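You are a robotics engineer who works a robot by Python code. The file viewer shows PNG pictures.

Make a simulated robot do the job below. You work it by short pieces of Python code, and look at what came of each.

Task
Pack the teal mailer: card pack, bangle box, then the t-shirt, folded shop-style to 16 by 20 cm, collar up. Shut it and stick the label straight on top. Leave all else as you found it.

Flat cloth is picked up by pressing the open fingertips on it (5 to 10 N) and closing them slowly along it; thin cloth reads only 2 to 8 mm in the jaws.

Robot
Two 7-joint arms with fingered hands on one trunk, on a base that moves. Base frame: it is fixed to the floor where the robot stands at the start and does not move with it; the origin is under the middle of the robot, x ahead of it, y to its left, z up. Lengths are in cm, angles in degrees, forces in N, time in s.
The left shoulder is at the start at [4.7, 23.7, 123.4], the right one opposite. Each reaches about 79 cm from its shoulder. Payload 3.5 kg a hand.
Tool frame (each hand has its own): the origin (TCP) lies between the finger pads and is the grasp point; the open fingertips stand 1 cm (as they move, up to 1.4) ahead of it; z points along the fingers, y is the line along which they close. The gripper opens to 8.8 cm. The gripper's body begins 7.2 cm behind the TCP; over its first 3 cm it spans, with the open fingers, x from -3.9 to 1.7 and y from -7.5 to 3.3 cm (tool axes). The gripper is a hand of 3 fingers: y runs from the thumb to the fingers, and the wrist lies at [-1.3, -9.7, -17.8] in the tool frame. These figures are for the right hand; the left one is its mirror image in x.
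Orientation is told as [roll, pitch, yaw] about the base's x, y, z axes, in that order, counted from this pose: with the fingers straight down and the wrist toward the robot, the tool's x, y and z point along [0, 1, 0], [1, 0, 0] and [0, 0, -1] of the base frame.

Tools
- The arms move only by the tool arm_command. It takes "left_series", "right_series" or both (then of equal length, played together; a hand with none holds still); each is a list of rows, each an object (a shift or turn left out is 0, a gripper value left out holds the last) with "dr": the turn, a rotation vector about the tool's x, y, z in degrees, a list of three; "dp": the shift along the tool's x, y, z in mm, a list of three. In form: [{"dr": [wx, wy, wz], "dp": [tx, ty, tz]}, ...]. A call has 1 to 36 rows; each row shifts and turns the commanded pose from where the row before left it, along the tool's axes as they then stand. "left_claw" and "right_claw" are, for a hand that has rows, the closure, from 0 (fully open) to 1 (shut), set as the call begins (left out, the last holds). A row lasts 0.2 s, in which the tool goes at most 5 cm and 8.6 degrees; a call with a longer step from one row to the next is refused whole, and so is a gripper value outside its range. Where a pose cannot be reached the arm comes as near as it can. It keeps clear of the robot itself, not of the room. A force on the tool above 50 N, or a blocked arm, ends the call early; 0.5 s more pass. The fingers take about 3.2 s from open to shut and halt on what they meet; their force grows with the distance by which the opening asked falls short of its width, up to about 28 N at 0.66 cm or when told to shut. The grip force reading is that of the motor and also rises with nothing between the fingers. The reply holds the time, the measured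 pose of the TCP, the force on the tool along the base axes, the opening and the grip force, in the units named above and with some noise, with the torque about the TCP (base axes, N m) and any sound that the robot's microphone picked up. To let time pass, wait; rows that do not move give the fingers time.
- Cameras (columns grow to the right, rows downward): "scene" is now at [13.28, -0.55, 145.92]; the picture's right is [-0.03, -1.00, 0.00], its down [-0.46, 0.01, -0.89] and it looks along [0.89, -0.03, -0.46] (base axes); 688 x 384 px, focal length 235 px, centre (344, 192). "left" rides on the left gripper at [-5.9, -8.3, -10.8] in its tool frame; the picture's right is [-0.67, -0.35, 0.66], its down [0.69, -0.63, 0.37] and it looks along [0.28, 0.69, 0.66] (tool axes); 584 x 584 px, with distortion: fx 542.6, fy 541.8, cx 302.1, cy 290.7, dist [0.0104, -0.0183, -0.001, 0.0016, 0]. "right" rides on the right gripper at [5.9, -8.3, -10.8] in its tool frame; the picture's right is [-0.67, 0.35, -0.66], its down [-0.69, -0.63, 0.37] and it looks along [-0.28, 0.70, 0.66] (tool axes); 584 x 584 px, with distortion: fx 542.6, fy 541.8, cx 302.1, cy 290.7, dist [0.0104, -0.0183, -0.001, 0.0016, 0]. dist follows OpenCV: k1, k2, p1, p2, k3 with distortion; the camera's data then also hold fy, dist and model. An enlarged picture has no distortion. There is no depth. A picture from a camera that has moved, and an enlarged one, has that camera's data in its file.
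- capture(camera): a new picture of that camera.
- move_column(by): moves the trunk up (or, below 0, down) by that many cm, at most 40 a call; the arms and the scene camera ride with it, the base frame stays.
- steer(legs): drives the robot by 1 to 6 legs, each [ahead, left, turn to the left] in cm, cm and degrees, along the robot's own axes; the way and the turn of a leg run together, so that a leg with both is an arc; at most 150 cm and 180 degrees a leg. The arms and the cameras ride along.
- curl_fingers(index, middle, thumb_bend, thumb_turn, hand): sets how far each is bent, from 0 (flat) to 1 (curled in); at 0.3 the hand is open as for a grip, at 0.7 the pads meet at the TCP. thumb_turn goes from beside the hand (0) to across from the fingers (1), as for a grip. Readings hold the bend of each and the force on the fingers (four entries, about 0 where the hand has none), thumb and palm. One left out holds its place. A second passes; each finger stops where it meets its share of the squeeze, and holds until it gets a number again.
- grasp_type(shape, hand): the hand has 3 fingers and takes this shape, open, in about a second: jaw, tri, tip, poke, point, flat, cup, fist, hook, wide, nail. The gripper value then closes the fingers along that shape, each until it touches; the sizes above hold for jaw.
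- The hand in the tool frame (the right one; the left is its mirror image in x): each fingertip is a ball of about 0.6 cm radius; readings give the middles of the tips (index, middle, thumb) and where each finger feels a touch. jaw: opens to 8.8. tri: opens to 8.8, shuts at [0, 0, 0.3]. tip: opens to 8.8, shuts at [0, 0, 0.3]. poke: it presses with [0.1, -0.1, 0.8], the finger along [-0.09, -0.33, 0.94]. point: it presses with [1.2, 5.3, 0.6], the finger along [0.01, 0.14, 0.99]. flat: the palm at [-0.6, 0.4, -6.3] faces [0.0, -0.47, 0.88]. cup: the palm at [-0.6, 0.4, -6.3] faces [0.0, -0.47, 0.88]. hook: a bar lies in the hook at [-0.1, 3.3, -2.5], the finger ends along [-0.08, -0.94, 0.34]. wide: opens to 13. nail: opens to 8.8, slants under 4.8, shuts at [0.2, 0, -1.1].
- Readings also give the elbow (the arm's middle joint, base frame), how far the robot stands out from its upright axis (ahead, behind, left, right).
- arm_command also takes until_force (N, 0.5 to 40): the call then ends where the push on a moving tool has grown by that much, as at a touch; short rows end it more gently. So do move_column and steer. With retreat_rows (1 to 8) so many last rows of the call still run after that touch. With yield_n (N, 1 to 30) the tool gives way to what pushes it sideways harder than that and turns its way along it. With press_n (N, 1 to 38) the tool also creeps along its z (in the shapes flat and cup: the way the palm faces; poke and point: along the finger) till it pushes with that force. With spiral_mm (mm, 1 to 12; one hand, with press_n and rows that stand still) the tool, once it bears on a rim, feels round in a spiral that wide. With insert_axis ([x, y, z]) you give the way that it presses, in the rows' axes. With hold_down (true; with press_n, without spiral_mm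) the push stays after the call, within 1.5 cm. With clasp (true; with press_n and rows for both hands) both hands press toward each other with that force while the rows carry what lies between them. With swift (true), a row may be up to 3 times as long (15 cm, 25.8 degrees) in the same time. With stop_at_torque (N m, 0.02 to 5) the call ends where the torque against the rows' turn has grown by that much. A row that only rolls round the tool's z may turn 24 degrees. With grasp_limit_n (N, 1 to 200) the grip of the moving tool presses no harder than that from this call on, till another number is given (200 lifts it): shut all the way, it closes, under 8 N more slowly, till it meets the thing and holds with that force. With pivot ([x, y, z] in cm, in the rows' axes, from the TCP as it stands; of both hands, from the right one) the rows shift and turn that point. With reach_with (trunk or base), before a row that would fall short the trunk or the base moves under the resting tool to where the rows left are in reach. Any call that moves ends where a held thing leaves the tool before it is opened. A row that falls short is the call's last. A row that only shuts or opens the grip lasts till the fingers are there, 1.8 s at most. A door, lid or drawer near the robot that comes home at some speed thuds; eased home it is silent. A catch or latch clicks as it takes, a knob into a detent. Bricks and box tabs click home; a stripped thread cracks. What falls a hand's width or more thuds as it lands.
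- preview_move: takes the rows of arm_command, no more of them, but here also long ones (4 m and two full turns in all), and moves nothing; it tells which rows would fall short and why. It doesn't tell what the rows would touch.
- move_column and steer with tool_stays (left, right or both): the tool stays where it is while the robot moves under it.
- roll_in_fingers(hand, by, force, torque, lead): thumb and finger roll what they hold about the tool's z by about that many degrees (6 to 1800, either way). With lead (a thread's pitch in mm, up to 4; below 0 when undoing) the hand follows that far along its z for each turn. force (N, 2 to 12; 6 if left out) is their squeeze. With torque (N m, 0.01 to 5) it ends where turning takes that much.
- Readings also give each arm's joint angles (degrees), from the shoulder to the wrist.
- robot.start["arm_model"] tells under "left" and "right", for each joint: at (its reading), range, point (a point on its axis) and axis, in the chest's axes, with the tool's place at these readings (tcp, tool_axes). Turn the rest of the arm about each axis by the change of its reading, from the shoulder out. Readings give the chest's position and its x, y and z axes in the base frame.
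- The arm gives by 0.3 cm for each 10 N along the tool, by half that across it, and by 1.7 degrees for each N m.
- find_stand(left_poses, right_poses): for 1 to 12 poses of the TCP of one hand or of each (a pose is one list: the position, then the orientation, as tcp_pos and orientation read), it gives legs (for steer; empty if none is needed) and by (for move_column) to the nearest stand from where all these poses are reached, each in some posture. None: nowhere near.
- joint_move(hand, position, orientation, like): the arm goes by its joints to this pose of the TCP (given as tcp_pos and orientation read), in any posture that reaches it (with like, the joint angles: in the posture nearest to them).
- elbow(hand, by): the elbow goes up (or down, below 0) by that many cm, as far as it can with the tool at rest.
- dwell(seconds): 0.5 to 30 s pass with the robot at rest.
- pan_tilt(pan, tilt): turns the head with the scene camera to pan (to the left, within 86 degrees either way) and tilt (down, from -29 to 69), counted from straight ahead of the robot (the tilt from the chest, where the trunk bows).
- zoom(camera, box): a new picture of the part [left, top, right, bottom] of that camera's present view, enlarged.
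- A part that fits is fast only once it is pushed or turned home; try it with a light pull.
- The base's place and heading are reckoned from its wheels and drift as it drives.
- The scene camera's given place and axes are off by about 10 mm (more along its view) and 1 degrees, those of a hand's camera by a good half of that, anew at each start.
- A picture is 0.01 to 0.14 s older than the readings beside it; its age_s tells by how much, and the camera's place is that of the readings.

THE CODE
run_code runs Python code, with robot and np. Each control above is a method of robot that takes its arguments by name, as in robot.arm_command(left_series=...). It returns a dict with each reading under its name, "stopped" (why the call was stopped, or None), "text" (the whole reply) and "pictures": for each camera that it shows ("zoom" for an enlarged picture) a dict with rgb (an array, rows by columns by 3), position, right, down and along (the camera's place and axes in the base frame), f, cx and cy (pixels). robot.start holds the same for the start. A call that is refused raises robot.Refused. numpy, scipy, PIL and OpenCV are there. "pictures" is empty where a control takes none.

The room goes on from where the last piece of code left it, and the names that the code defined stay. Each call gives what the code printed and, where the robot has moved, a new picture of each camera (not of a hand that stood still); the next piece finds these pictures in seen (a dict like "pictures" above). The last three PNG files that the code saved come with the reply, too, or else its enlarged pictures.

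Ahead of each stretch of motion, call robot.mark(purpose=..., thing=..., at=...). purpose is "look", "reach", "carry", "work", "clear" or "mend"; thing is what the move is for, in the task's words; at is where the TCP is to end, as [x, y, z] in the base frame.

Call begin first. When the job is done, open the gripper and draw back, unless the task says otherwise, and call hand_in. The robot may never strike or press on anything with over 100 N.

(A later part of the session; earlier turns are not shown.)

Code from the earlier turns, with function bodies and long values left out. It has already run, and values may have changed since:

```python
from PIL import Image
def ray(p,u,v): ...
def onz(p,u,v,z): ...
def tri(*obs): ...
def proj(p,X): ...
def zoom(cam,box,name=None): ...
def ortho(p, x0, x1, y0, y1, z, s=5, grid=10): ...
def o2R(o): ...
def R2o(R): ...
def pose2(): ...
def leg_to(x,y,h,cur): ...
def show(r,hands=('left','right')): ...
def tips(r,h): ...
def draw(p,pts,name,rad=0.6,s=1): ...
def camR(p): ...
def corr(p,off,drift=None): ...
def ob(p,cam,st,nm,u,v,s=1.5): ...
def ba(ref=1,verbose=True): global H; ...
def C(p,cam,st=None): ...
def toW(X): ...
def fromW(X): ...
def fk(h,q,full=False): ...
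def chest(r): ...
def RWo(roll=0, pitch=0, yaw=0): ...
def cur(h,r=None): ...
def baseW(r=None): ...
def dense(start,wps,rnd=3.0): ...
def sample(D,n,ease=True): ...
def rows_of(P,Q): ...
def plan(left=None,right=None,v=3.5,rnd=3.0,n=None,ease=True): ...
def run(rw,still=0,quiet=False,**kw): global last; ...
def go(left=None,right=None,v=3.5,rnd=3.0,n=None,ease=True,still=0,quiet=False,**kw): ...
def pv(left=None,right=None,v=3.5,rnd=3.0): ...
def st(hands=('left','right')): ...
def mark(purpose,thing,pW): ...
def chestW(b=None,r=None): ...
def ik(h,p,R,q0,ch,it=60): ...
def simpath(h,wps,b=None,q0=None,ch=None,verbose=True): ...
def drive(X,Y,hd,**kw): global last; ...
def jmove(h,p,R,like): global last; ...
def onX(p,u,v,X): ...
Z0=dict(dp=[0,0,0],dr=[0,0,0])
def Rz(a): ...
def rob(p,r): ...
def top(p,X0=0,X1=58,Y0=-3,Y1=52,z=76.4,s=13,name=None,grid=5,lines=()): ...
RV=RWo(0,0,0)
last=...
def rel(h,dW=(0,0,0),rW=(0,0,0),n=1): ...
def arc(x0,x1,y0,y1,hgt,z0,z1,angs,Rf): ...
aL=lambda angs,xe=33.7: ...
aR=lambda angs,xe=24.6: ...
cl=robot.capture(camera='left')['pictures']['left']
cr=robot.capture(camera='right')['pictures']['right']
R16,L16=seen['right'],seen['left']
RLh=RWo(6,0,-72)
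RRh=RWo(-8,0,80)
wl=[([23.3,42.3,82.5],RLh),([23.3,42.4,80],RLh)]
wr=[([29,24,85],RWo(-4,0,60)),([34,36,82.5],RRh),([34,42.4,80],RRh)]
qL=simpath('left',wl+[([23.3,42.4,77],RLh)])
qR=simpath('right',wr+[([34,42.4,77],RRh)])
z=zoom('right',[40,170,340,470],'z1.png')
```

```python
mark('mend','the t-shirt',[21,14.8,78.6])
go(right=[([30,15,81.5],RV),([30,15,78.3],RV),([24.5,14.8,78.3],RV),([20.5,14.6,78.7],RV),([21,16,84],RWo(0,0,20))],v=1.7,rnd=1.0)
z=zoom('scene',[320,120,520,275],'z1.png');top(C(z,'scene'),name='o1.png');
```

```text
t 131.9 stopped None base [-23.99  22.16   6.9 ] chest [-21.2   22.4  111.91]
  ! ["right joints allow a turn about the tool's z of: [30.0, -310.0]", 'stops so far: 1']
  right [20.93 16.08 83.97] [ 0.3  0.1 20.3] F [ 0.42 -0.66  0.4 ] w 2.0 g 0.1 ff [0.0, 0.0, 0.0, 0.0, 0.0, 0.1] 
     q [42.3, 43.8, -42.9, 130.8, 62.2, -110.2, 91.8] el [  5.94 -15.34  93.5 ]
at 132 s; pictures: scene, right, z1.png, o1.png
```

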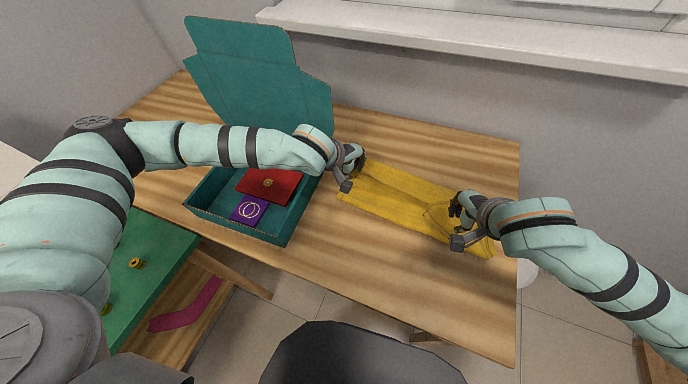

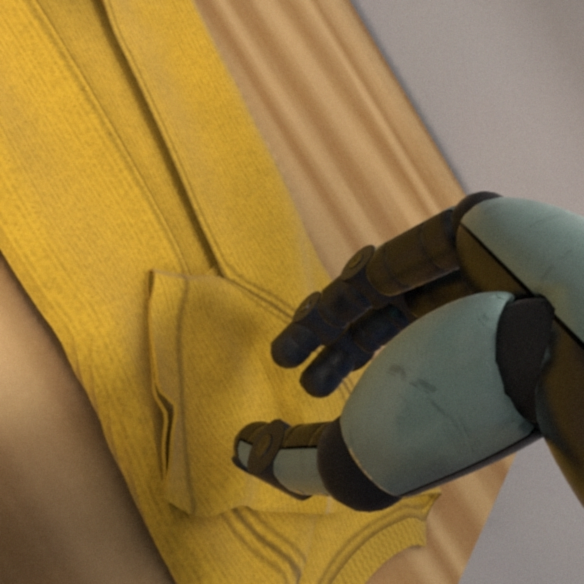

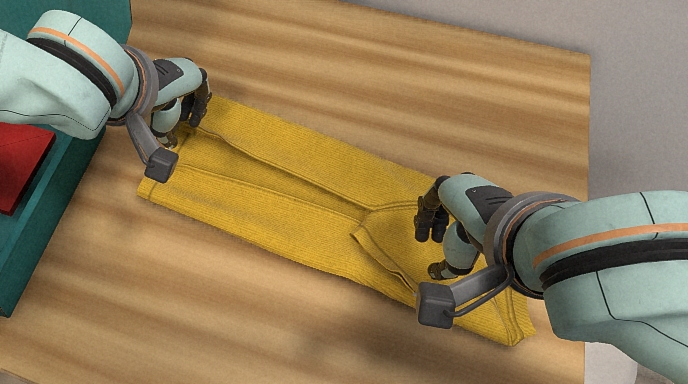

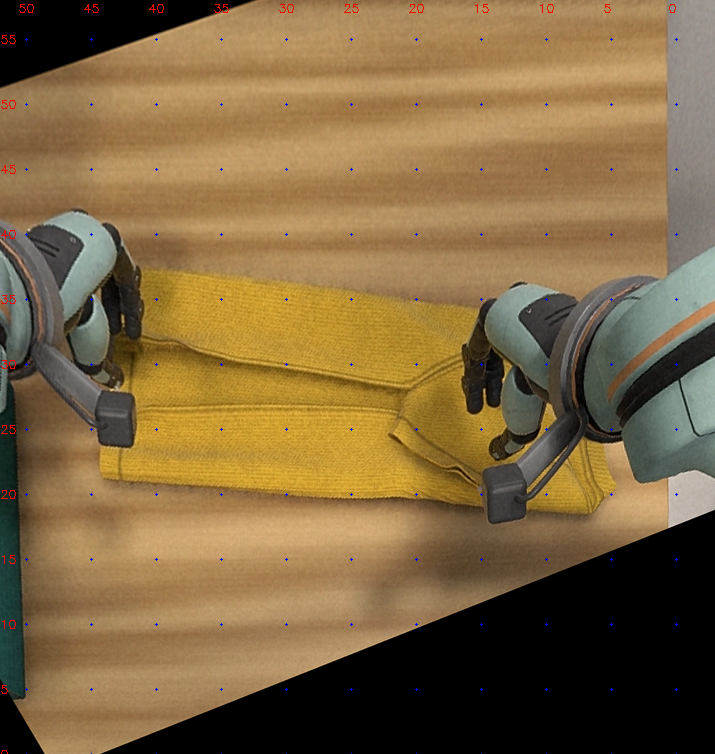

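```python
R17=seen['right']
RLh=RWo(6,0,-72);RRh=RWo(-8,0,82)
wl=[([23.6,42.4,82.5],RLh),([23.6,42.5,80.3],RLh)];wr=[([29,25,85],RWo(-4,0,60)),([34,36,82.5],RRh),([34.4,42.0,80.3],RRh)]
mark('reach','the t-shirt',[34.4,42,77.3])
go(left=wl,right=wr,v=2.8,rnd=2,left_claw=0.57,right_claw=0.57)
z=zoom('scene',[320,120,520,275],'z1.png');top(C(z,'scene'),name='o1.png');
cl=robot.capture(camera='left')['pictures']['left'];cr=robot.capture(camera='right')['pictures']['right']
Image.fromarray(np.hstack([top(C(cl,'left'),15,45,22,52,76.7,14),top(C(cr,'right'),15,45,22,52,76.7,14),top(C(R17,'right'),15,45,0,30,76.8,14)])).save('o2.png')
```

```text
t 136.0 stopped None base [-23.99  22.16   6.9 ] chest [-21.14  22.53 111.88]
  ! ["left joints allow a turn about the tool's z of: [100.0, -10.0]", "right joints allow a turn about the tool's z of: [80.0, -10.0]", 'stops so far: 1']
  left [23.56 42.51 80.37] [  5.9  -0.1 -72. ] F [-0.3   1.55  0.3 ] w 3.7 g 0.1 ff [0.1, 0.0, 0.0, 0.1, 0.0, 0.1] 
     q [77.6, 64.8, -86.4, 103.8, 106.7, -36.0, -25.3] el [  0.86  69.78 110.2 ]
  right [34.59 41.84 80.28] [-8.1  0.  81.6] F [ 0.8  -0.81  0.7 ] w 3.66 g 0.1 ff [0.0, 0.1, 0.0, 0.1, 0.1, 0.0] 
     q [77.0, 3.2, -47.4, 43.4, 80.4, -62.7, -17.7] el [ 13.02  10.45 100.5 ]
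at 136 s; pictures: scene, right, left, z1.png, o1.png, o2.png
```

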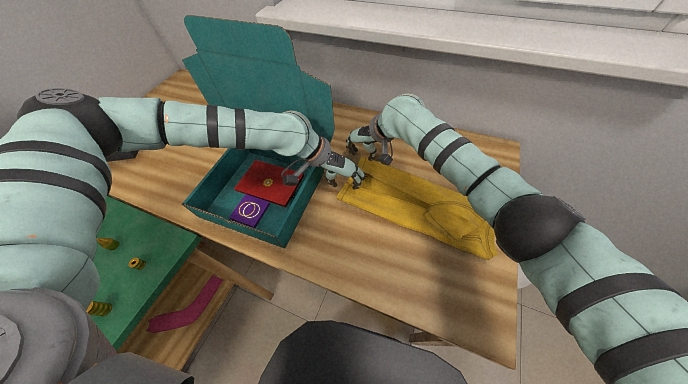

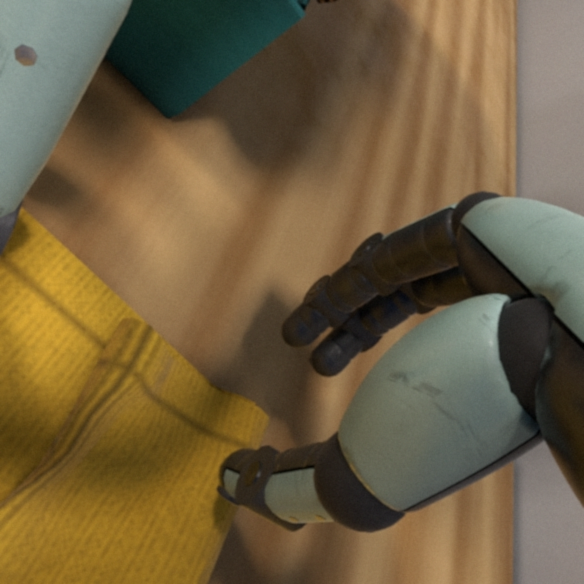

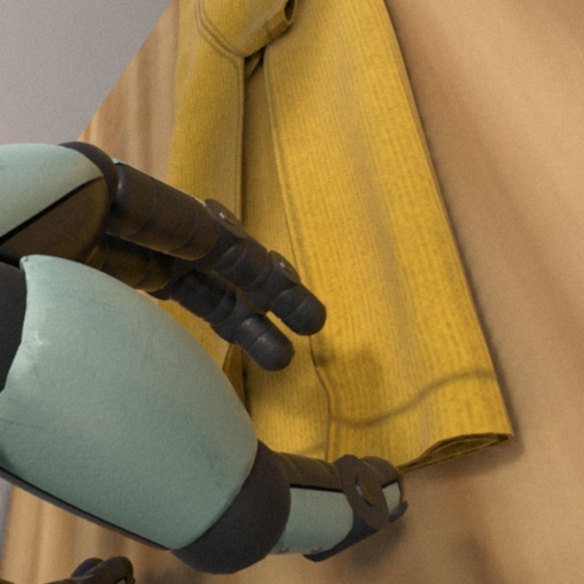

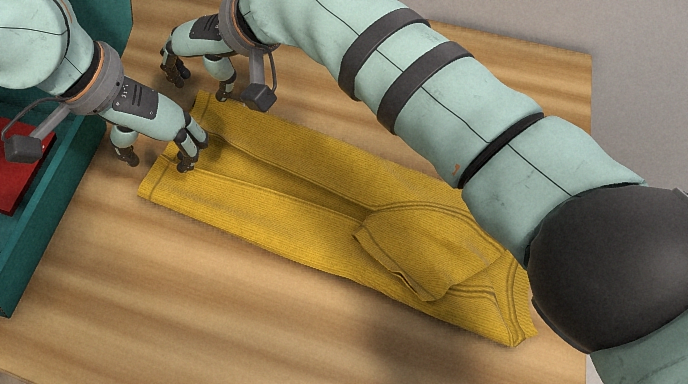

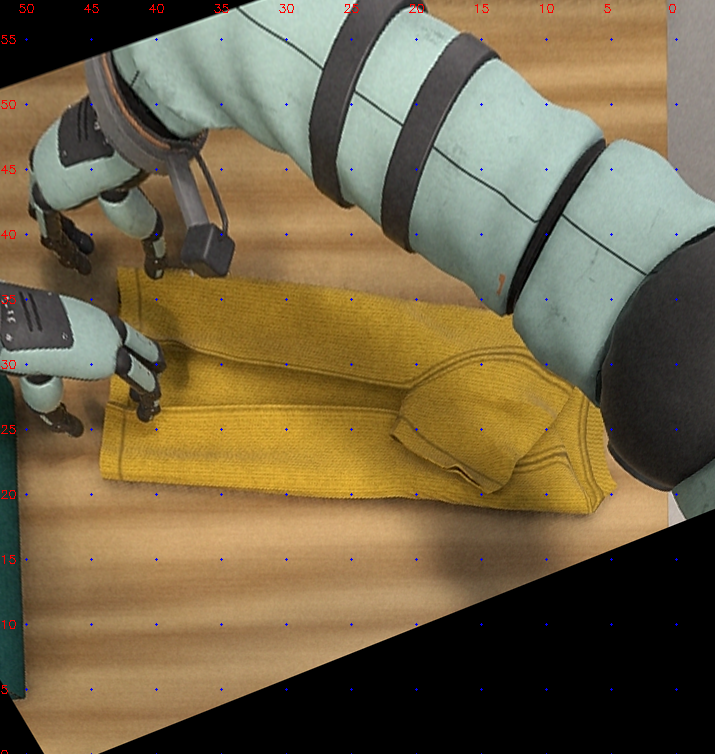

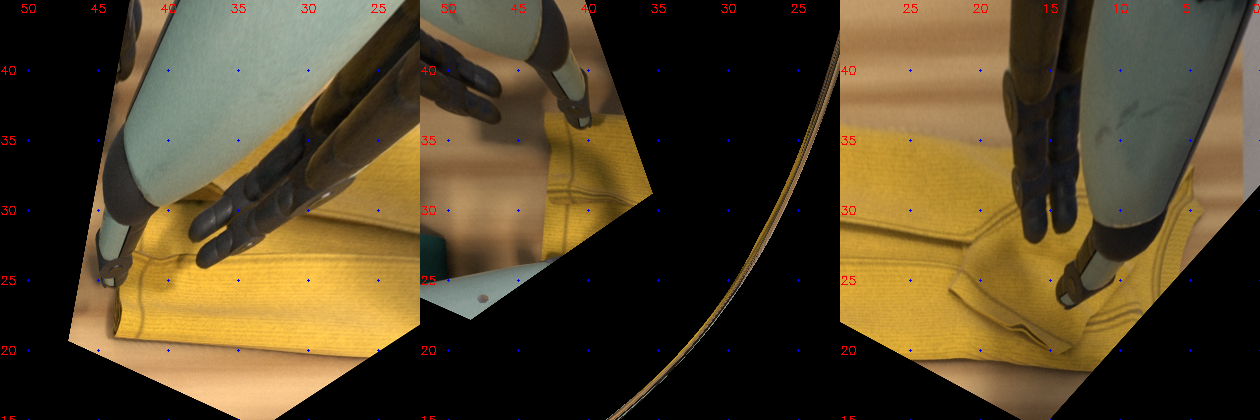

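```python
mark('work','the t-shirt',[31.9,9,79.5])
go(left=[([23.4,42.35,77.9],RLh)],right=[([34.5,41.75,77.9],RRh)],v=1.0,quiet=True)
run({'left':[Z0]*6,'right':[Z0]*6},press_n=8)
print(toW(tips(last,'left')),toW(tips(last,'right')))
run({'left':[dict(dp=[0,18/7,0],dr=[0,0,0])]*7+[Z0]*3,'right':[dict(dp=[0,-18/7,0],dr=[0,0,0])]*7+[Z0]*3},press_n=8,left_claw=1.0,right_claw=1.0)
pl,pr=cur('left')[0],cur('right')[0]
def arc3(p0,p1,hgt,angs,Rf): return arc(p0[0],p1[0],p0[1],p1[1],hgt,p0[2],p1[2],angs,Rf)
eL=np.array([21.2,10.2,79.6]);eR=np.array([31.9,9.2,79.6])
fL=lambda f:RWo(6-4*f,14*f,-72-6*f);fR=lambda f:RWo(-8+8*f,-20*f,82+3*f)
A=list(range(12,181,12))
simpath('left',arc3(pl,eL,8,[45,90,135,180],fL));simpath('right',arc3(pr,eR,8,[45,90,135,180],fR))
pv(left=arc3(pl,eL,8,A,fL),right=arc3(pr,eR,8,A,fR))
```

```text
t 138.3 stopped None base [-23.99  22.16   6.9 ] chest [-21.4   22.47 111.91]
  ! ['left_mean force: [0.45, -0.19, 4.07]', 'right_mean force: [-1.02, -0.53, 3.58]', "left joints allow a turn about the tool's z of: [100.0, 0.0]", "right joints allow a turn about the tool's z of: [80.0, 0.0]", 'stops so far: 1']
  left [23.4  42.23 77.25] [  6.   -0.7 -72. ] F [-0.03 -0.2  10.  ] w 3.7 g 0.1 ff [0.0, 0.1, 0.1, 0.0, 0.0, 0.1] 
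     q [73.6, 61.8, -86.2, 100.4, 104.7, -33.2, -28.3] el [  1.09  69.24 107.9 ]
  right [34.53 41.8  77.19] [-8.1  0.3 82.2] F [-0.2  -0.78  7.5 ] w 3.81 g 0.0 ff [0.0, 0.0, 0.0, 0.0, 0.0, 0.1] 
     q [76.7, -0.6, -46.4, 34.2, 80.9, -58.1, -26.5] el [ 12.03  12.1  100.1 ]
[[23.73 39.87 76.84]
 [25.1  40.08 77.01]
 [22.62 44.75 76.92]] [[34.39 44.33 76.82]
 [35.8  44.13 77.06]
 [34.26 39.26 76.93]]
t 140.7 stopped None base [-23.99  22.16   6.9 ] chest [-21.37  22.46 111.89]
  ! ['left_mean force: [-0.78, -2.25, 8.25]', 'right_mean force: [0.67, 0.53, 8.36]', "left joints allow a turn about the tool's z of: [100.0, 0.0]", "right joints allow a turn about the tool's z of: [80.0, -10.0]", 'stops so far: 1']
  left [24.   40.53 77.3 ] [  6.   -0.3 -72. ] F [-2.2  0.9  7.8] w 0.0 g 28.2 ff [0.0, 0.1, 0.1, 0.1, 0.1, 0.1] 
     q [75.2, 59.1, -87.0, 99.5, 102.1, -33.6, -24.0] el [  2.24  68.08 107.8 ]
  right [34.33 40.05 77.25] [-8.1  0.  82.2] F [-0.69  0.09  6.8 ] w 0.0 g 28.4 ff [0.0, 0.1, 0.1, 0.0, 0.0, 0.1] 
     q [73.0, 4.1, -47.2, 43.8, 79.5, -60.4, -21.8] el [12.46  9.31 98.6 ]
left [23.59 36.09 83.53] err 0.02 q [ 87.  56. -89. 104. 102. -43.  -8.] sh [-18.  47. 113.] el [  5.  66. 112.] wr [ 21.  44. 102.]
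left [22.6  25.37 86.45] err 0.02 q [ 97.  40. -91. 100. 100. -49.  11.] sh [-18.  47. 113.] el [ 10.  58. 114.] wr [ 21.  33. 105.]
left [21.61 14.64 84.68] err 0.03 q [101.  19. -92.  85. 102. -53.  17.] sh [-18.  47. 113.] el [ 12.  47. 113.] wr [ 20.  21. 104.]
left [21.2 10.2 79.6] err 0.03 q [ 97.   6. -93.  68. 105. -55.  11.] sh [-18.  47. 113.] el [ 11.  41. 109.] wr [21. 15. 99.]
right [33.97 35.53 83.49] err 0.03 q [ 69.  17. -44.  66.  86. -69. -14.] sh [-13.  -0. 112.] el [14.  2. 98.] wr [ 32.  25. 100.]
right [33.11 24.63 86.42] err 0.02 q [ 58.  34. -36.  84.  99. -74. -16.] sh [-13.  -0. 112.] el [12. -8. 97.] wr [ 32.  12. 102.]
right [32.26 13.72 84.67] err 0.02 q [ 46.  45. -26.  87. 114. -76. -31.] sh [-13.  -0. 112.] el [  7. -15.  96.] wr [31. -0. 99.]
right [31.9  9.2 79.6] err 0.02 q [ 39.  43. -21.  78. 124. -80. -47.] sh [-13.  -0. 112.] el [  5. -16.  93.] wr [32. -6. 93.]
preview 13 every row is in reach
left fingertips at the last pose, as now bent (base frame): [[56.3, -50.5, 78.6], [56.9, -51.8, 78.7], [57.4, -50.7, 78.9]]
right fingertips at the last pose, as now bent (base frame): [[57.3, -61.2, 78.9], [57.4, -62.6, 79.0], [56.2, -61.9, 78.8]]
at 141 s; pictures: scene, right, left
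```

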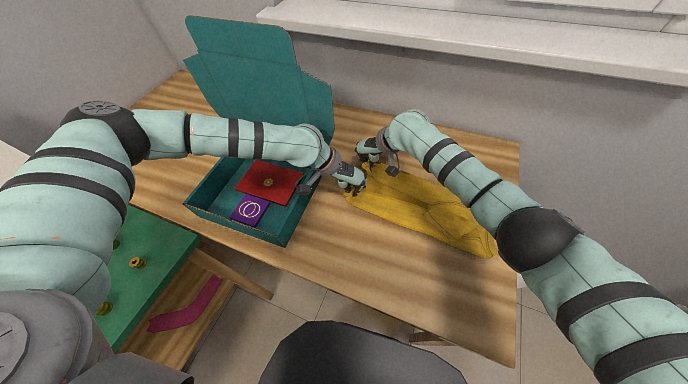

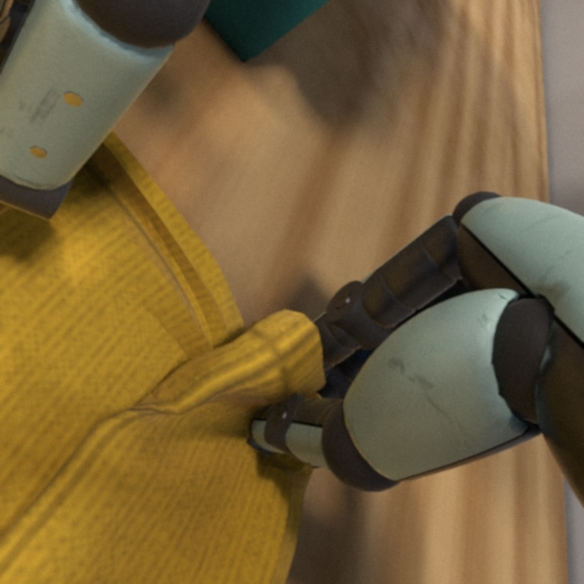

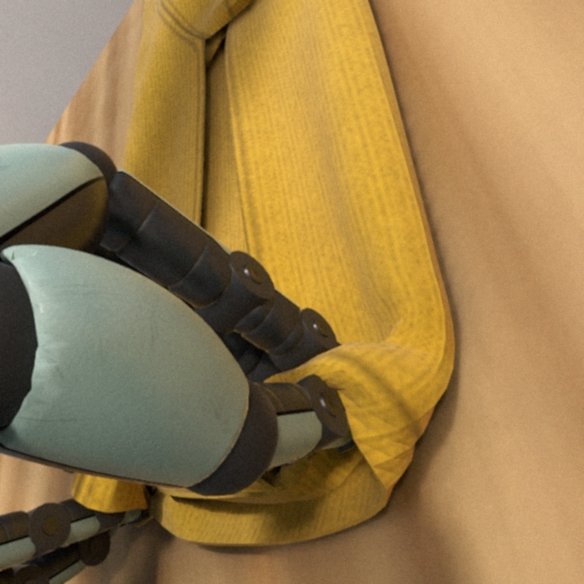

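```python
eL=np.array([21.4,10.2,79.8]);eR=np.array([31.9,9.3,79.8])
A1=list(range(12,145,12))
go(left=arc3(pl,eL,7.5,A1,fL),right=arc3(pr,eR,7.5,A1,fR),n=18,rnd=0.5)
z=zoom('scene',[320,120,540,290],'z1.png');top(C(z,'scene'),name='o1.png');
```

```text
t 149.4 stopped None base [-23.99  22.16   6.9 ] chest [-21.08  22.25 111.8 ]
  ! ["left joints allow a turn about the tool's z of: [60.0, -70.0]", "right joints allow a turn about the tool's z of: [80.0, -190.0]", 'stops so far: 1']
  left [21.71 13.13 83.21] [  2.7  11.5 -76.8] F [-0.38  0.96 -0.2 ] w 0.0 g 27.3 ff [0.0, 0.1, 0.0, 0.0, 0.0, 0.0] 
     q [100.1, 16.1, -91.5, 81.6, 102.1, -53.9, 16.9] el [ 11.99  45.09 111.8 ]
  right [32.21 12.15 83.4 ] [ -1.6 -16.2  84.6] F [ 1.22 -1.47  0.8 ] w 0.0 g 28.9 ff [0.0, 0.1, 0.0, 0.1, 0.1, 0.0] 
     q [43.3, 45.8, -25.0, 87.2, 116.8, -76.4, -34.8] el [  6.6  -16.44  95.  ]
at 149 s; pictures: scene, right, left, z1.png, o1.png
```

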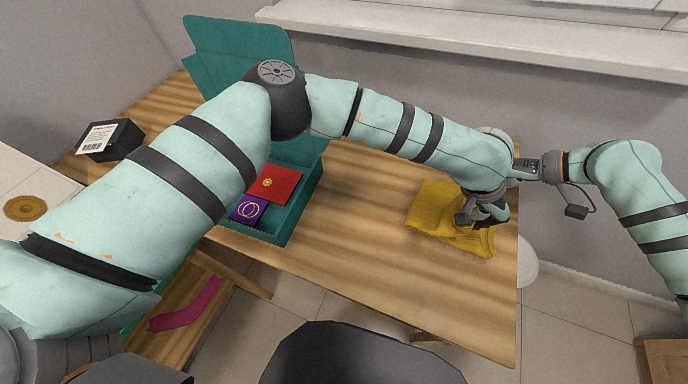

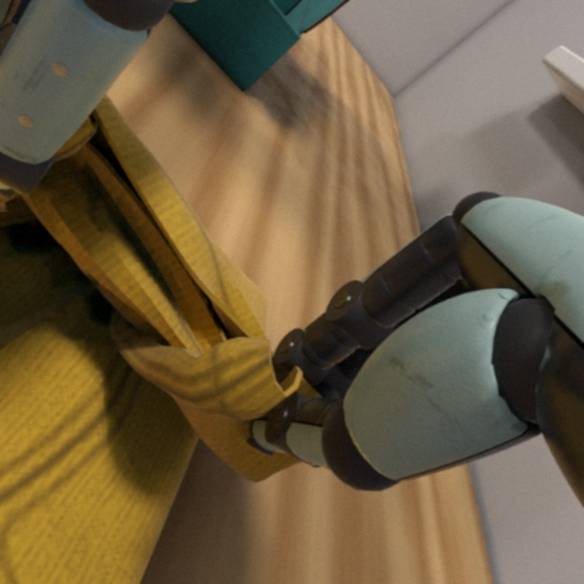

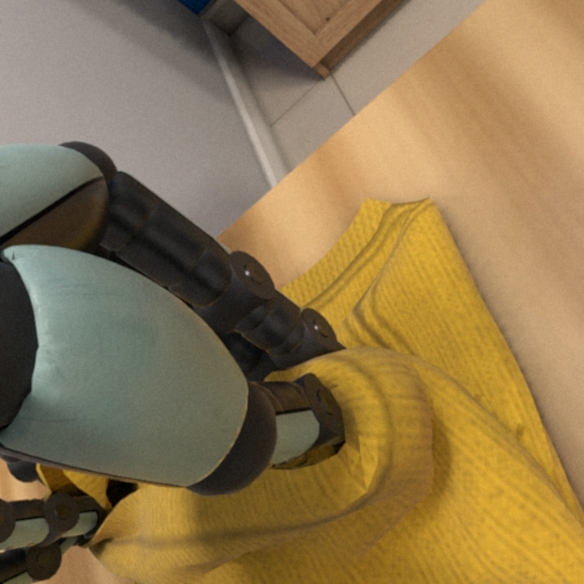

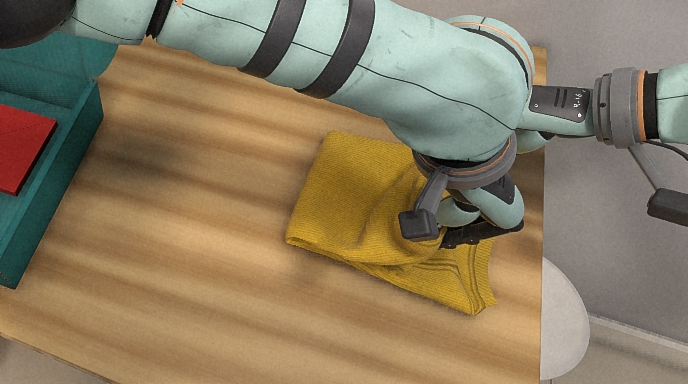

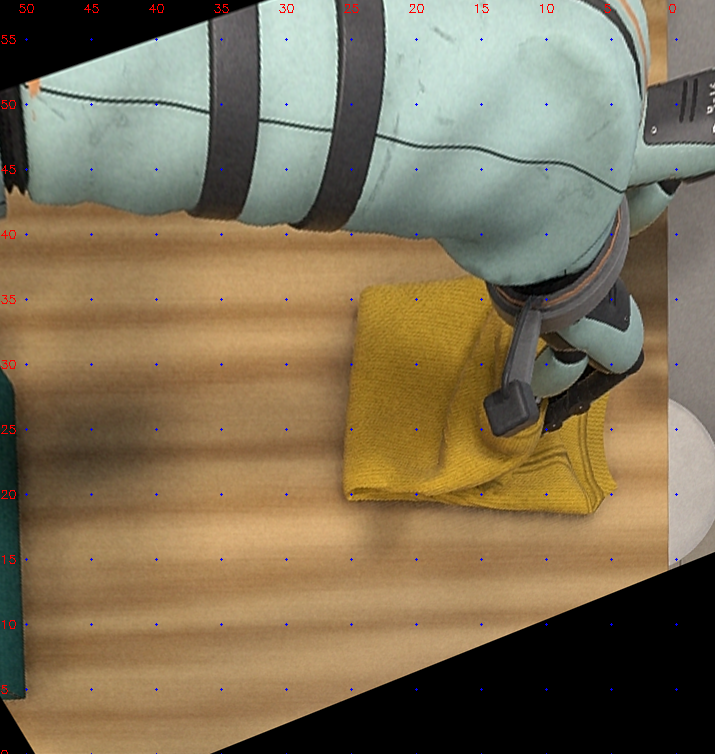

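```python
st()
mark('work','the t-shirt',[31.6,9.0,79.6])
eL=np.array([21.2,9.9,79.6]);eR=np.array([31.7,9.0,79.6])
go(left=arc3(pl,eL,7.5,[156,168,180],fL),right=arc3(pr,eR,7.5,[156,168,180],fR),n=6,rnd=0.5)
z=zoom('scene',[380,150,540,290],'z1.png');top(C(z,'scene'),10,45,-3,32,77.0,20,name='o1.png');
```

```text
t 149.4 stopped None base [-23.99  22.16   6.9 ] chest [-21.08  22.25 111.8 ]
  ! ["left joints allow a turn about the tool's z of: [60.0, -70.0]", "right joints allow a turn about the tool's z of: [80.0, -190.0]", 'stops so far: 1']
  left [21.71 13.13 83.21] [  2.7  11.5 -76.8] F [-0.38  0.96 -0.2 ] w 0.0 g 27.3 ff [0.0, 0.1, 0.0, 0.0, 0.0, 0.0] 
     q [100.1, 16.1, -91.5, 81.6, 102.1, -53.9, 16.9] el [ 11.99  45.09 111.8 ]
  right [32.21 12.15 83.4 ] [ -1.6 -16.2  84.6] F [ 1.22 -1.47  0.8 ] w 0.0 g 28.9 ff [0.0, 0.1, 0.0, 0.1, 0.1, 0.0] 
     q [43.3, 45.8, -25.0, 87.2, 116.8, -76.4, -34.8] el [  6.6  -16.44  95.  ]
t 151.0 stopped None base [-23.99  22.16   6.9 ] chest [-21.11  22.23 111.8 ]
  ! ["left joints allow a turn about the tool's z of: [40.0, -50.0]", "right joints allow a turn about the tool's z of: [80.0, -190.0]", 'stops so far: 1']
  left [21.22  9.92 79.58] [  1.9  13.7 -78.1] F [ 0.07  1.3  -0.4 ] w 0.0 g 28.3 ff [0.1, 0.0, 0.0, 0.0, 0.0, 0.0] 
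     q [97.2, 6.7, -92.0, 70.3, 103.3, -55.4, 13.0] el [ 11.32  40.84 108.8 ]
  right [31.69  9.   79.54] [ -0.2 -19.6  84.7] F [ 0.46 -1.88  0.  ] w 0.0 g 28.2 ff [0.1, 0.0, 0.0, 0.0, 0.0, 0.0] 
     q [37.9, 44.5, -21.5, 81.1, 122.7, -78.2, -45.7] el [  4.53 -16.87  93.2 ]
at 151 s; pictures: scene, right, left, z1.png, o1.png
```

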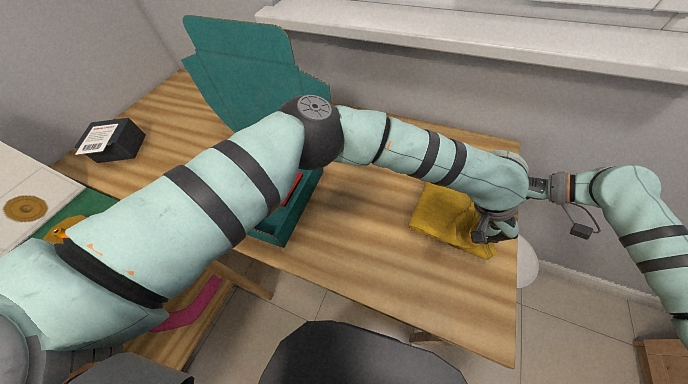

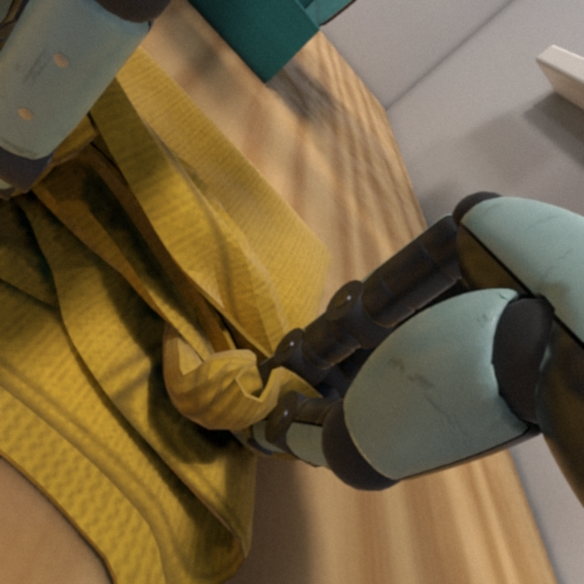

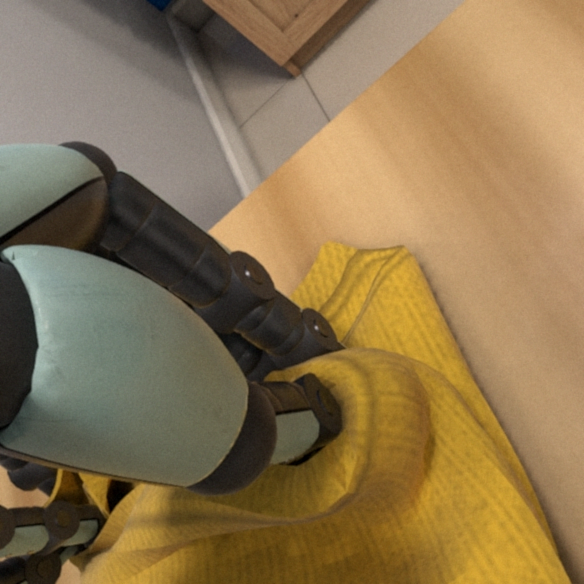

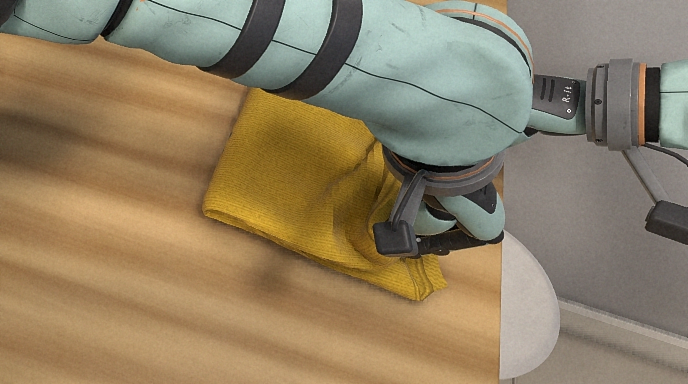

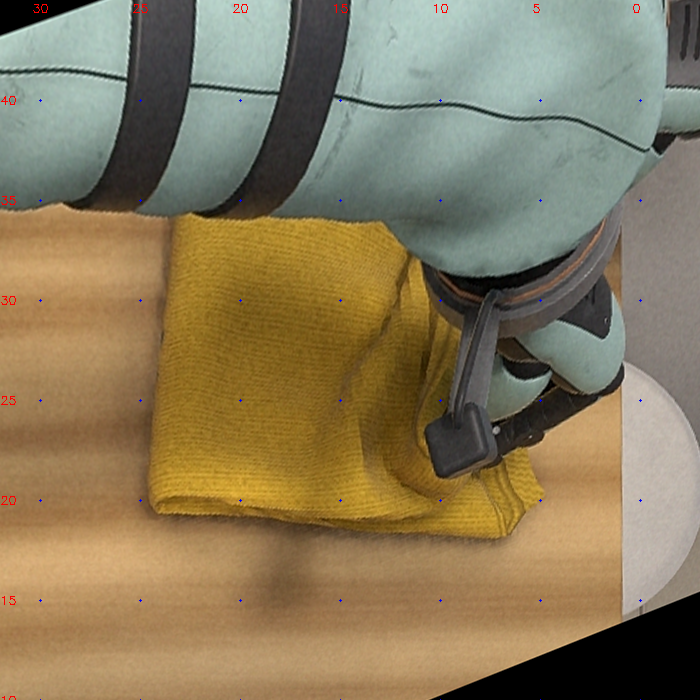

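```python
mark('clear','the t-shirt',[31.4,6.5,83])
run({h:rel(h,(0,-0.6,0.3),(0,0,0),4) for h in('left','right')},left_claw=0.72,right_claw=0.72,quiet=True)
RL3=RWo(2,0,-84);RR3=RWo(0,0,88)
go(left=[([20.9,6.3,80.0],RWo(2,10,-80)),([20.8,6.0,82.5],RWo(2,3,-83)),([20.8,8,83],RL3)],right=[([31.4,5.4,80.0],RWo(0,-14,86)),([31.4,5.1,82.5],RWo(0,-4,88)),([31.4,7.1,83],RR3)],v=1.4,rnd=1.0,left_claw=0.55,right_claw=0.55)
z=zoom('scene',[380,150,540,290],'z1.png');top(C(z,'scene'),10,45,-3,32,77.0,20,name='o1.png');
cl=robot.capture(camera='left')['pictures']['left'];cr=robot.capture(camera='right')['pictures']['right']
Image.fromarray(np.hstack([top(C(cl,'left'),14,40,-1,25,77.2,20),top(C(cr,'right'),14,40,-1,25,77.2,20)])).save('o2.png')
```

```text
t 154.4 stopped None base [-23.99  22.16   6.9 ] chest [-21.14  22.21 111.94]
  ! ["left joints allow a turn about the tool's z of: [50.0, -10.0]", "right joints allow a turn about the tool's z of: [80.0, -180.0]", 'stops so far: 1']
  left [20.82  7.96 83.06] [  2.    0.1 -84. ] F [0.42 0.15 0.  ] w 3.92 g 0.2 ff [0.0, 0.1, 0.0, 0.0, 0.1, 0.0] 
     q [94.0, 12.6, -86.6, 78.2, 99.5, -45.1, 3.8] el [ 11.57  44.24 108.5 ]
  right [31.4   7.14 83.  ] [ 0.4  0.  88. ] F [ 0.5  -0.77  0.6 ] w 3.85 g 0.0 ff [0.0, 0.0, 0.0, 0.0, 0.0, 0.0] 
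     q [48.9, 52.3, -32.0, 87.2, 117.4, -87.9, -26.6] el [  7.92 -17.92  98.8 ]
at 154 s; pictures: scene, right, left, z1.png, o1.png, o2.png
```

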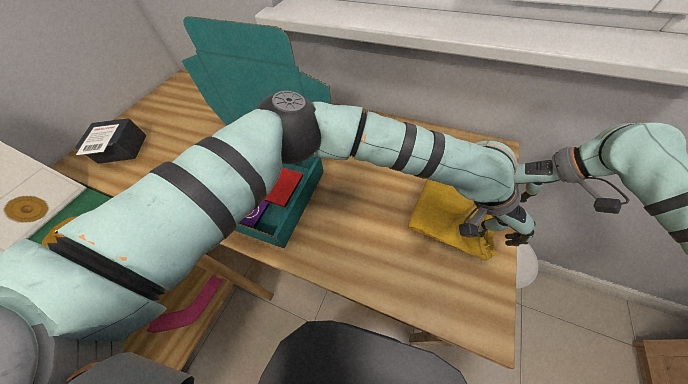

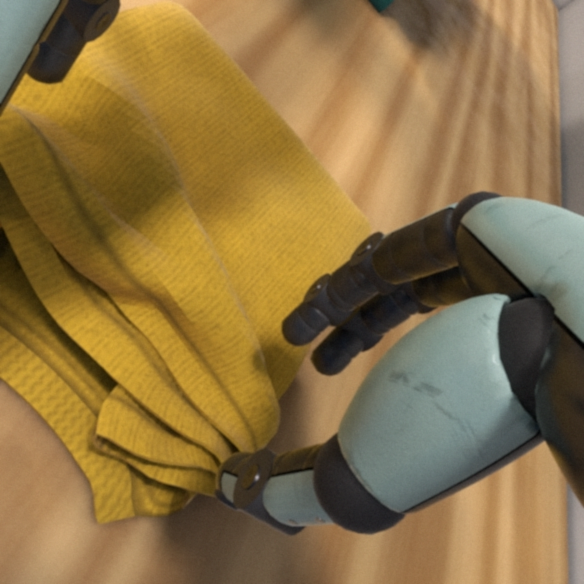

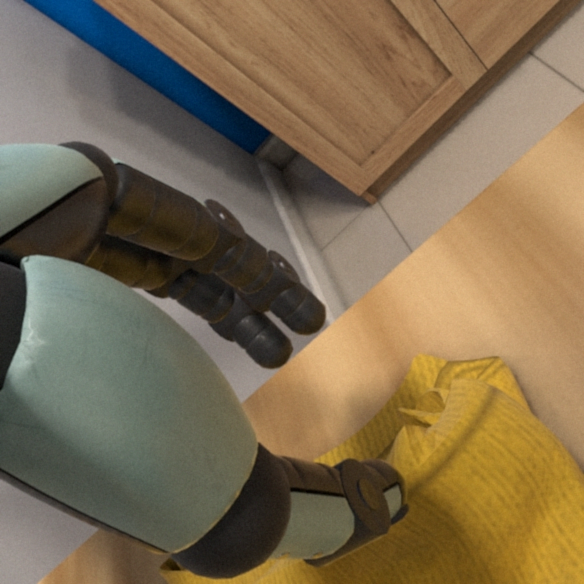

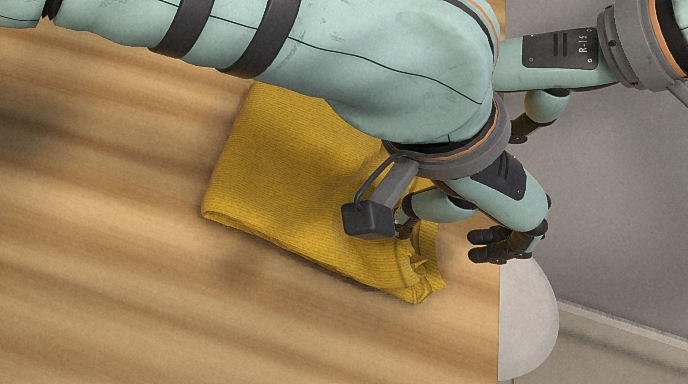

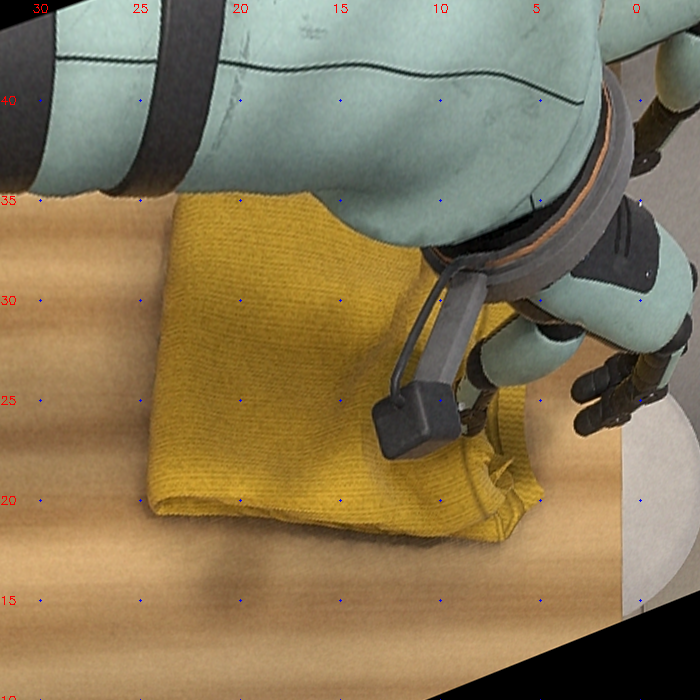

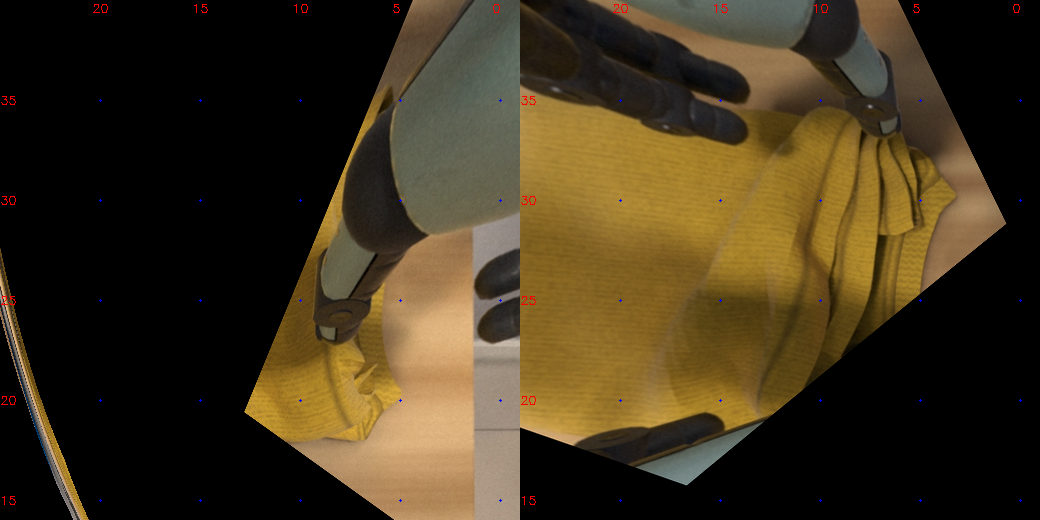

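```python
B1=np.array([-24,37,23.]);b0=baseW()
def pre(p,R,b1=B1):
    d=b0[2]-b1[2];q=Rz(d)@(np.array(p,float)-[b1[0],b1[1],0])+[b0[0],b0[1],0];return (q,Rz(d)@R)
RLp=RWo(5,0,-88);RRp=RWo(-7,0,86)
hiL=([10.8,53.5,99],RWo(5,-10,-81));hiR=([21.3,54,99],RWo(-7,-15,93))
print(pre(*hiL)[0],pre(*hiR)[0])
wl=[([20.7,8.3,77.5],RLp),([20.7,10.6,77.5],RLp),([20,17,87],RLp),([18,24,95],RWo(5,-5,-92)),pre(*hiL)]
wr=[([31.3,7.9,77.5],RRp),([31.3,10.2,77.5],RRp),([30.6,16.3,87],RRp),([28.5,22.5,95],RWo(-7,-8,82)),pre(*hiR)]
qL=simpath('left',wl);qR=simpath('right',wr)
print('after drive')
simpath('left',[([10.8,54,91.5],RWo(5,-5,-81)),([10.4,63,88],RWo(5,-10,-81)),([10.2,67.5,80.7],RWo(5,-15,-81)),([10,72,81],RWo(5,-10,-81))],b=B1,q0=qL)
simpath('right',[([21.3,54.5,91.5],RWo(-7,-5,93)),([20.9,63.5,88],RWo(-7,5,93)),([20.7,68,80.7],RWo(-7,15,93)),([20.5,72.5,81],RWo(-7,10,93))],b=B1,q0=qR)
pv(left=wl,right=wr)
```

```text
[14.02 28.36 99.  ] [24.25 25.93 99.  ]
left [20.7  8.3 77.5] err 0.01 q [ 87.   9. -89.  73.  95. -41.  -6.] sh [-18.  46. 113.] el [ 11.  44. 104.] wr [20. 18. 95.]
left [20.7 10.6 77.5] err 0.01 q [ 87.  14. -89.  77.  95. -41.  -6.] sh [-18.  46. 113.] el [ 11.  46. 105.] wr [20. 20. 95.]
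left [20. 17. 87.] err 0.02 q [ 95.  31. -86.  98. 101. -46.   0.] sh [-18.  46. 113.] el [ 11.  53. 112.] wr [ 19.  27. 105.]
left [18. 24. 95.] err 0.03 q [ 95.  49. -78. 112. 116. -50. -11.] sh [-18.  46. 113.] el [  8.  62. 115.] wr [ 18.  35. 112.]
left [14.02 28.36 99.  ] err 0.03 q [ 90.  62. -70. 121. 129. -52. -21.] sh [-18.  46. 113.] el [  4.  67. 115.] wr [ 15.  41. 115.]
right [31.3  7.9 77.5] err 0.01 q [ 41.  48. -31.  89. 102. -77. -33.] sh [-13.  -1. 112.] el [  6. -18.  95.] wr [30. -2. 95.]
right [31.3 10.2 77.5] err 0.01 q [ 43.  46. -32.  89. 100. -76. -31.] sh [-13.  -1. 112.] el [  6. -16.  95.] wr [30.  1. 95.]
right [30.6 16.3 87. ] err 0.02 q [ 55.  46. -36.  98. 102. -83. -11.] sh [-13.  -1. 112.] el [ 11. -14.  99.] wr [ 29.   7. 105.]
right [28.5 22.5 95. ] err 0.02 q [ 61.  44. -35. 105. 100. -81.   5.] sh [-13.  -0. 112.] el [ 13. -13. 101.] wr [ 26.  11. 111.]
right [24.25 25.93 99.  ] err 0.02 q [ 62.  44. -34. 118.  90. -79.  23.] sh [-13.  -0. 112.] el [ 13. -12. 101.] wr [ 20.  13. 114.]
after drive
left [10.8 54.  91.5] err 0.01 q [ 86.  58. -77. 120. 116. -49. -20.] sh [-25.  62. 113.] el [ -9.  87. 113.] wr [  9.  65. 108.]
left [10.4 63.  88. ] err 0.01 q [ 71.  68. -69. 114. 133. -54. -49.] sh [-25.  62. 112.] el [-16.  91. 109.] wr [  8.  75. 104.]
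left [10.2 67.5 80.7] err 0.03 q [ 57.  66. -65. 101. 142. -57. -70.] sh [-26.  62. 112.] el [-18.  90. 104.] wr [ 8. 81. 95.]
left [10. 72. 81.] err 0.03 q [ 59.  69. -66.  98. 143. -62. -70.] sh [-26.  62. 112.] el [-19.  91. 106.] wr [ 8. 84. 97.]
right [21.3 54.5 91.5] err 0.01 q [ 61.  40. -42. 112.  85. -82.  23.] sh [ -7.  18. 112.] el [20. 16. 99.] wr [ 21.  43. 108.]
right [20.9 63.5 88. ] err 0.03 q [ 73.  22. -52.  88.  83. -87.  24.] sh [ -7.  19. 112.] el [ 20.  27. 100.] wr [ 20.  55. 107.]
right [20.7 68.  80.7] err 0.03 q [ 77.   7. -57.  62.  80. -84.  15.] sh [ -7.  19. 112.] el [ 16.  35. 100.] wr [ 20.  63. 100.]
right [20.5 72.5 81. ] err 0.02 q [ 80.  -0. -55.  50.  77. -74.   8.] sh [ -7.  19. 113.] el [ 14.  38. 101.] wr [ 20.  66. 100.]
preview 13 every row is in reach
left fingertips at the last pose, as now bent (base frame): [[71.0, -40.9, 99.1], [71.1, -42.3, 99.2], [76.2, -41.4, 98.4]]
right fingertips at the last pose, as now bent (base frame): [[75.2, -51.6, 99.3], [75.0, -53.0, 99.5], [70.1, -51.6, 98.0]]
at 154 s; pictures: scene
```

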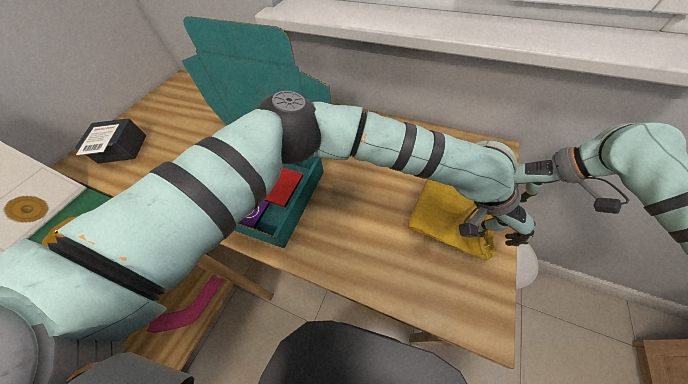

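```python
mark('reach','the t-shirt',[31.3,10.2,77.5])
go(left=[([20.8,8.3,80.5],RLp),([20.8,8.3,78.2],RLp)],right=[([31.2,7.9,80.5],RRp),([31.2,7.9,78.2],RRp)],v=1.0,rnd=0.8,left_claw=0.48,right_claw=0.48,quiet=True)
run({'left':[Z0]*7,'right':[Z0]*7},press_n=9)
print(toW(tips(last,'left')),toW(tips(last,'right')))
run({'left':[dict(dp=[0,-22/9,0],dr=[0,0,0])]*9+[Z0]*3,'right':[dict(dp=[0,22/9,0],dr=[0,0,0])]*9+[Z0]*3},press_n=9,left_claw=1.0,right_claw=1.0)
print(last['left_fingertips'],last['right_fingertips'])
```

```text
t 158.2 stopped None base [-23.99  22.16   6.9 ] chest [-21.41  22.27 111.96]
  ! ['left_mean force: [-0.28, -0.24, 5.25]', 'right_mean force: [-1.86, -0.1, 5.01]', "left joints allow a turn about the tool's z of: [50.0, 0.0]", "right joints allow a turn about the tool's z of: [80.0, -170.0]", 'stops so far: 1']
  left [20.84  8.29 77.59] [  5.1   0.4 -87.8] F [-0.4  -0.75  8.9 ] w 4.59 g 0.0 ff [0.0, 0.0, 0.0, 0.1, 0.1, 0.0] 
     q [87.4, 9.3, -88.1, 72.7, 95.4, -42.1, -5.7] el [ 10.67  43.55 104.5 ]
  right [31.22  7.93 77.61] [-7.4 -0.5 86.4] F [-0.48 -2.06  8.4 ] w 4.55 g 0.1 ff [0.0, 0.0, 0.0, 0.0, 0.1, 0.0] 
     q [41.0, 48.2, -30.6, 89.5, 102.7, -76.4, -33.9] el [  5.44 -17.59  95.1 ]
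[[20.53  5.5  77.22]
 [21.93  5.49 77.33]
 [20.71 11.22 77.27]] [[30.94 10.88 77.3 ]
 [32.26 10.76 77.46]
 [31.08  5.04 77.32]]
t 161.1 stopped None base [-23.99  22.16   6.9 ] chest [-21.4   22.26 111.95]
  ! ['left_mean force: [-1.93, 0.11, 9.06]', 'right_mean force: [-0.96, 0.34, 7.84]', "left joints allow a turn about the tool's z of: [60.0, 0.0]", "right joints allow a turn about the tool's z of: [80.0, -170.0]", 'stops so far: 1']
  left [20.73 10.33 77.61] [  5.1   0.  -87.9] F [-0.34 -1.77  8.7 ] w 0.0 g 28.3 ff [0.0, 0.0, 0.0, 0.0, 0.0, 0.1] 
     q [86.6, 13.5, -88.3, 77.4, 94.0, -41.4, -5.2] el [ 10.88  45.84 104.6 ]
  right [31.4  10.07 77.61] [-7.4 -0.2 86.4] F [-0.66 -1.93  6.9 ] w 0.0 g 27.7 ff [0.1, 0.1, 0.0, 0.1, 0.0, 0.0] 
     q [43.1, 46.1, -32.4, 89.2, 100.2, -76.1, -31.1] el [  6.31 -16.4   94.9 ]
[[-0.61, 0.35, 0.41], [0.94, 0.42, 0.53], [0.13, -1.01, 0.27]] [[0.51, 0.34, 0.27], [-0.85, 0.48, 0.25], [-0.04, -1.19, 0.32]]
at 161 s; pictures: scene, right, left
```

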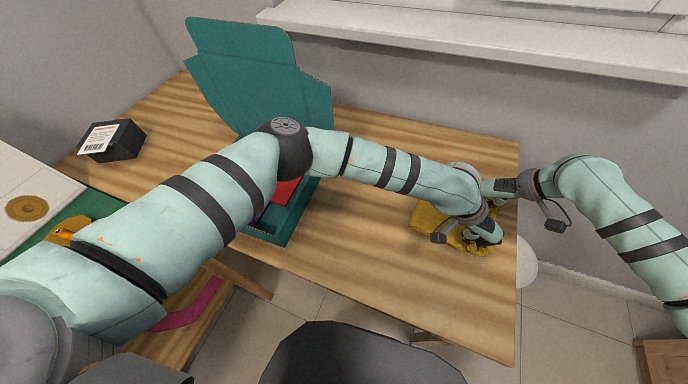

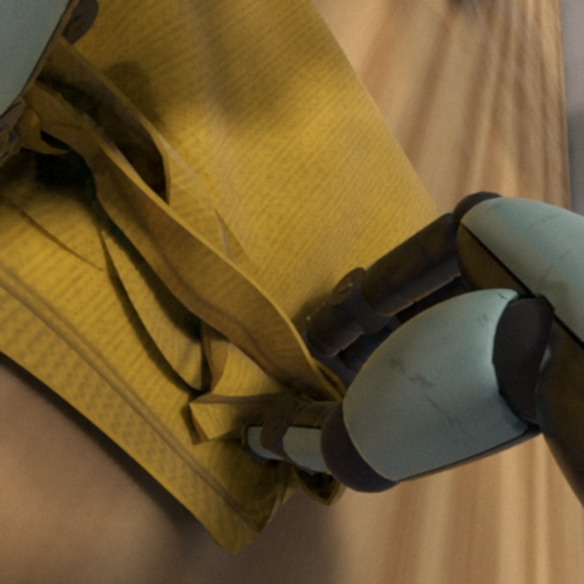

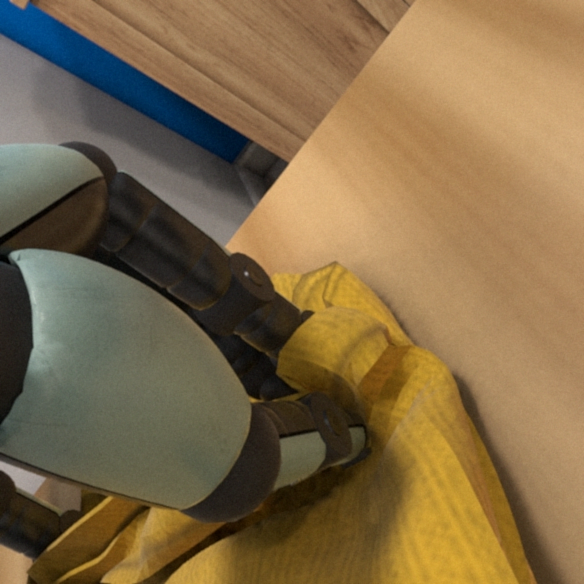

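```python
mark('carry','the t-shirt',[20.7,68,80.7])
go(left=[([20.7,10.8,80.5],RLp),([20.6,12.5,83.5],RLp)],right=[([31.4,10.5,80.5],RRp),([31.3,12.2,83.5],RRp)],v=1.0,rnd=1.0)
z=zoom('scene',[380,150,540,290],'z1.png')
```

```text
t 164.0 stopped None base [-23.99  22.16   6.9 ] chest [-21.14  22.26 111.94]
  ! ["left joints allow a turn about the tool's z of: [80.0, -120.0]", "right joints allow a turn about the tool's z of: [80.0, -170.0]", 'stops so far: 1']
  left [20.7  12.7  83.09] [  5.    0.  -87.9] F [ 1.38  0.52 -0.6 ] w 0.0 g 28.1 ff [0.0, 0.1, 0.1, 0.1, 0.0, 0.1] 
     q [91.4, 21.3, -86.0, 87.8, 96.7, -45.2, 0.0] el [ 11.51  49.09 108.4 ]
  right [31.44 12.2  83.16] [-6.7  0.2 85.8] F [ 0.18 -2.45 -1.3 ] w 0.0 g 27.8 ff [0.0, 0.1, 0.0, 0.0, 0.1, 0.1] 
     q [49.3, 48.6, -33.9, 94.5, 103.0, -80.3, -20.1] el [  8.43 -16.38  97.6 ]
at 164 s; pictures: scene, right, left, z1.png
```

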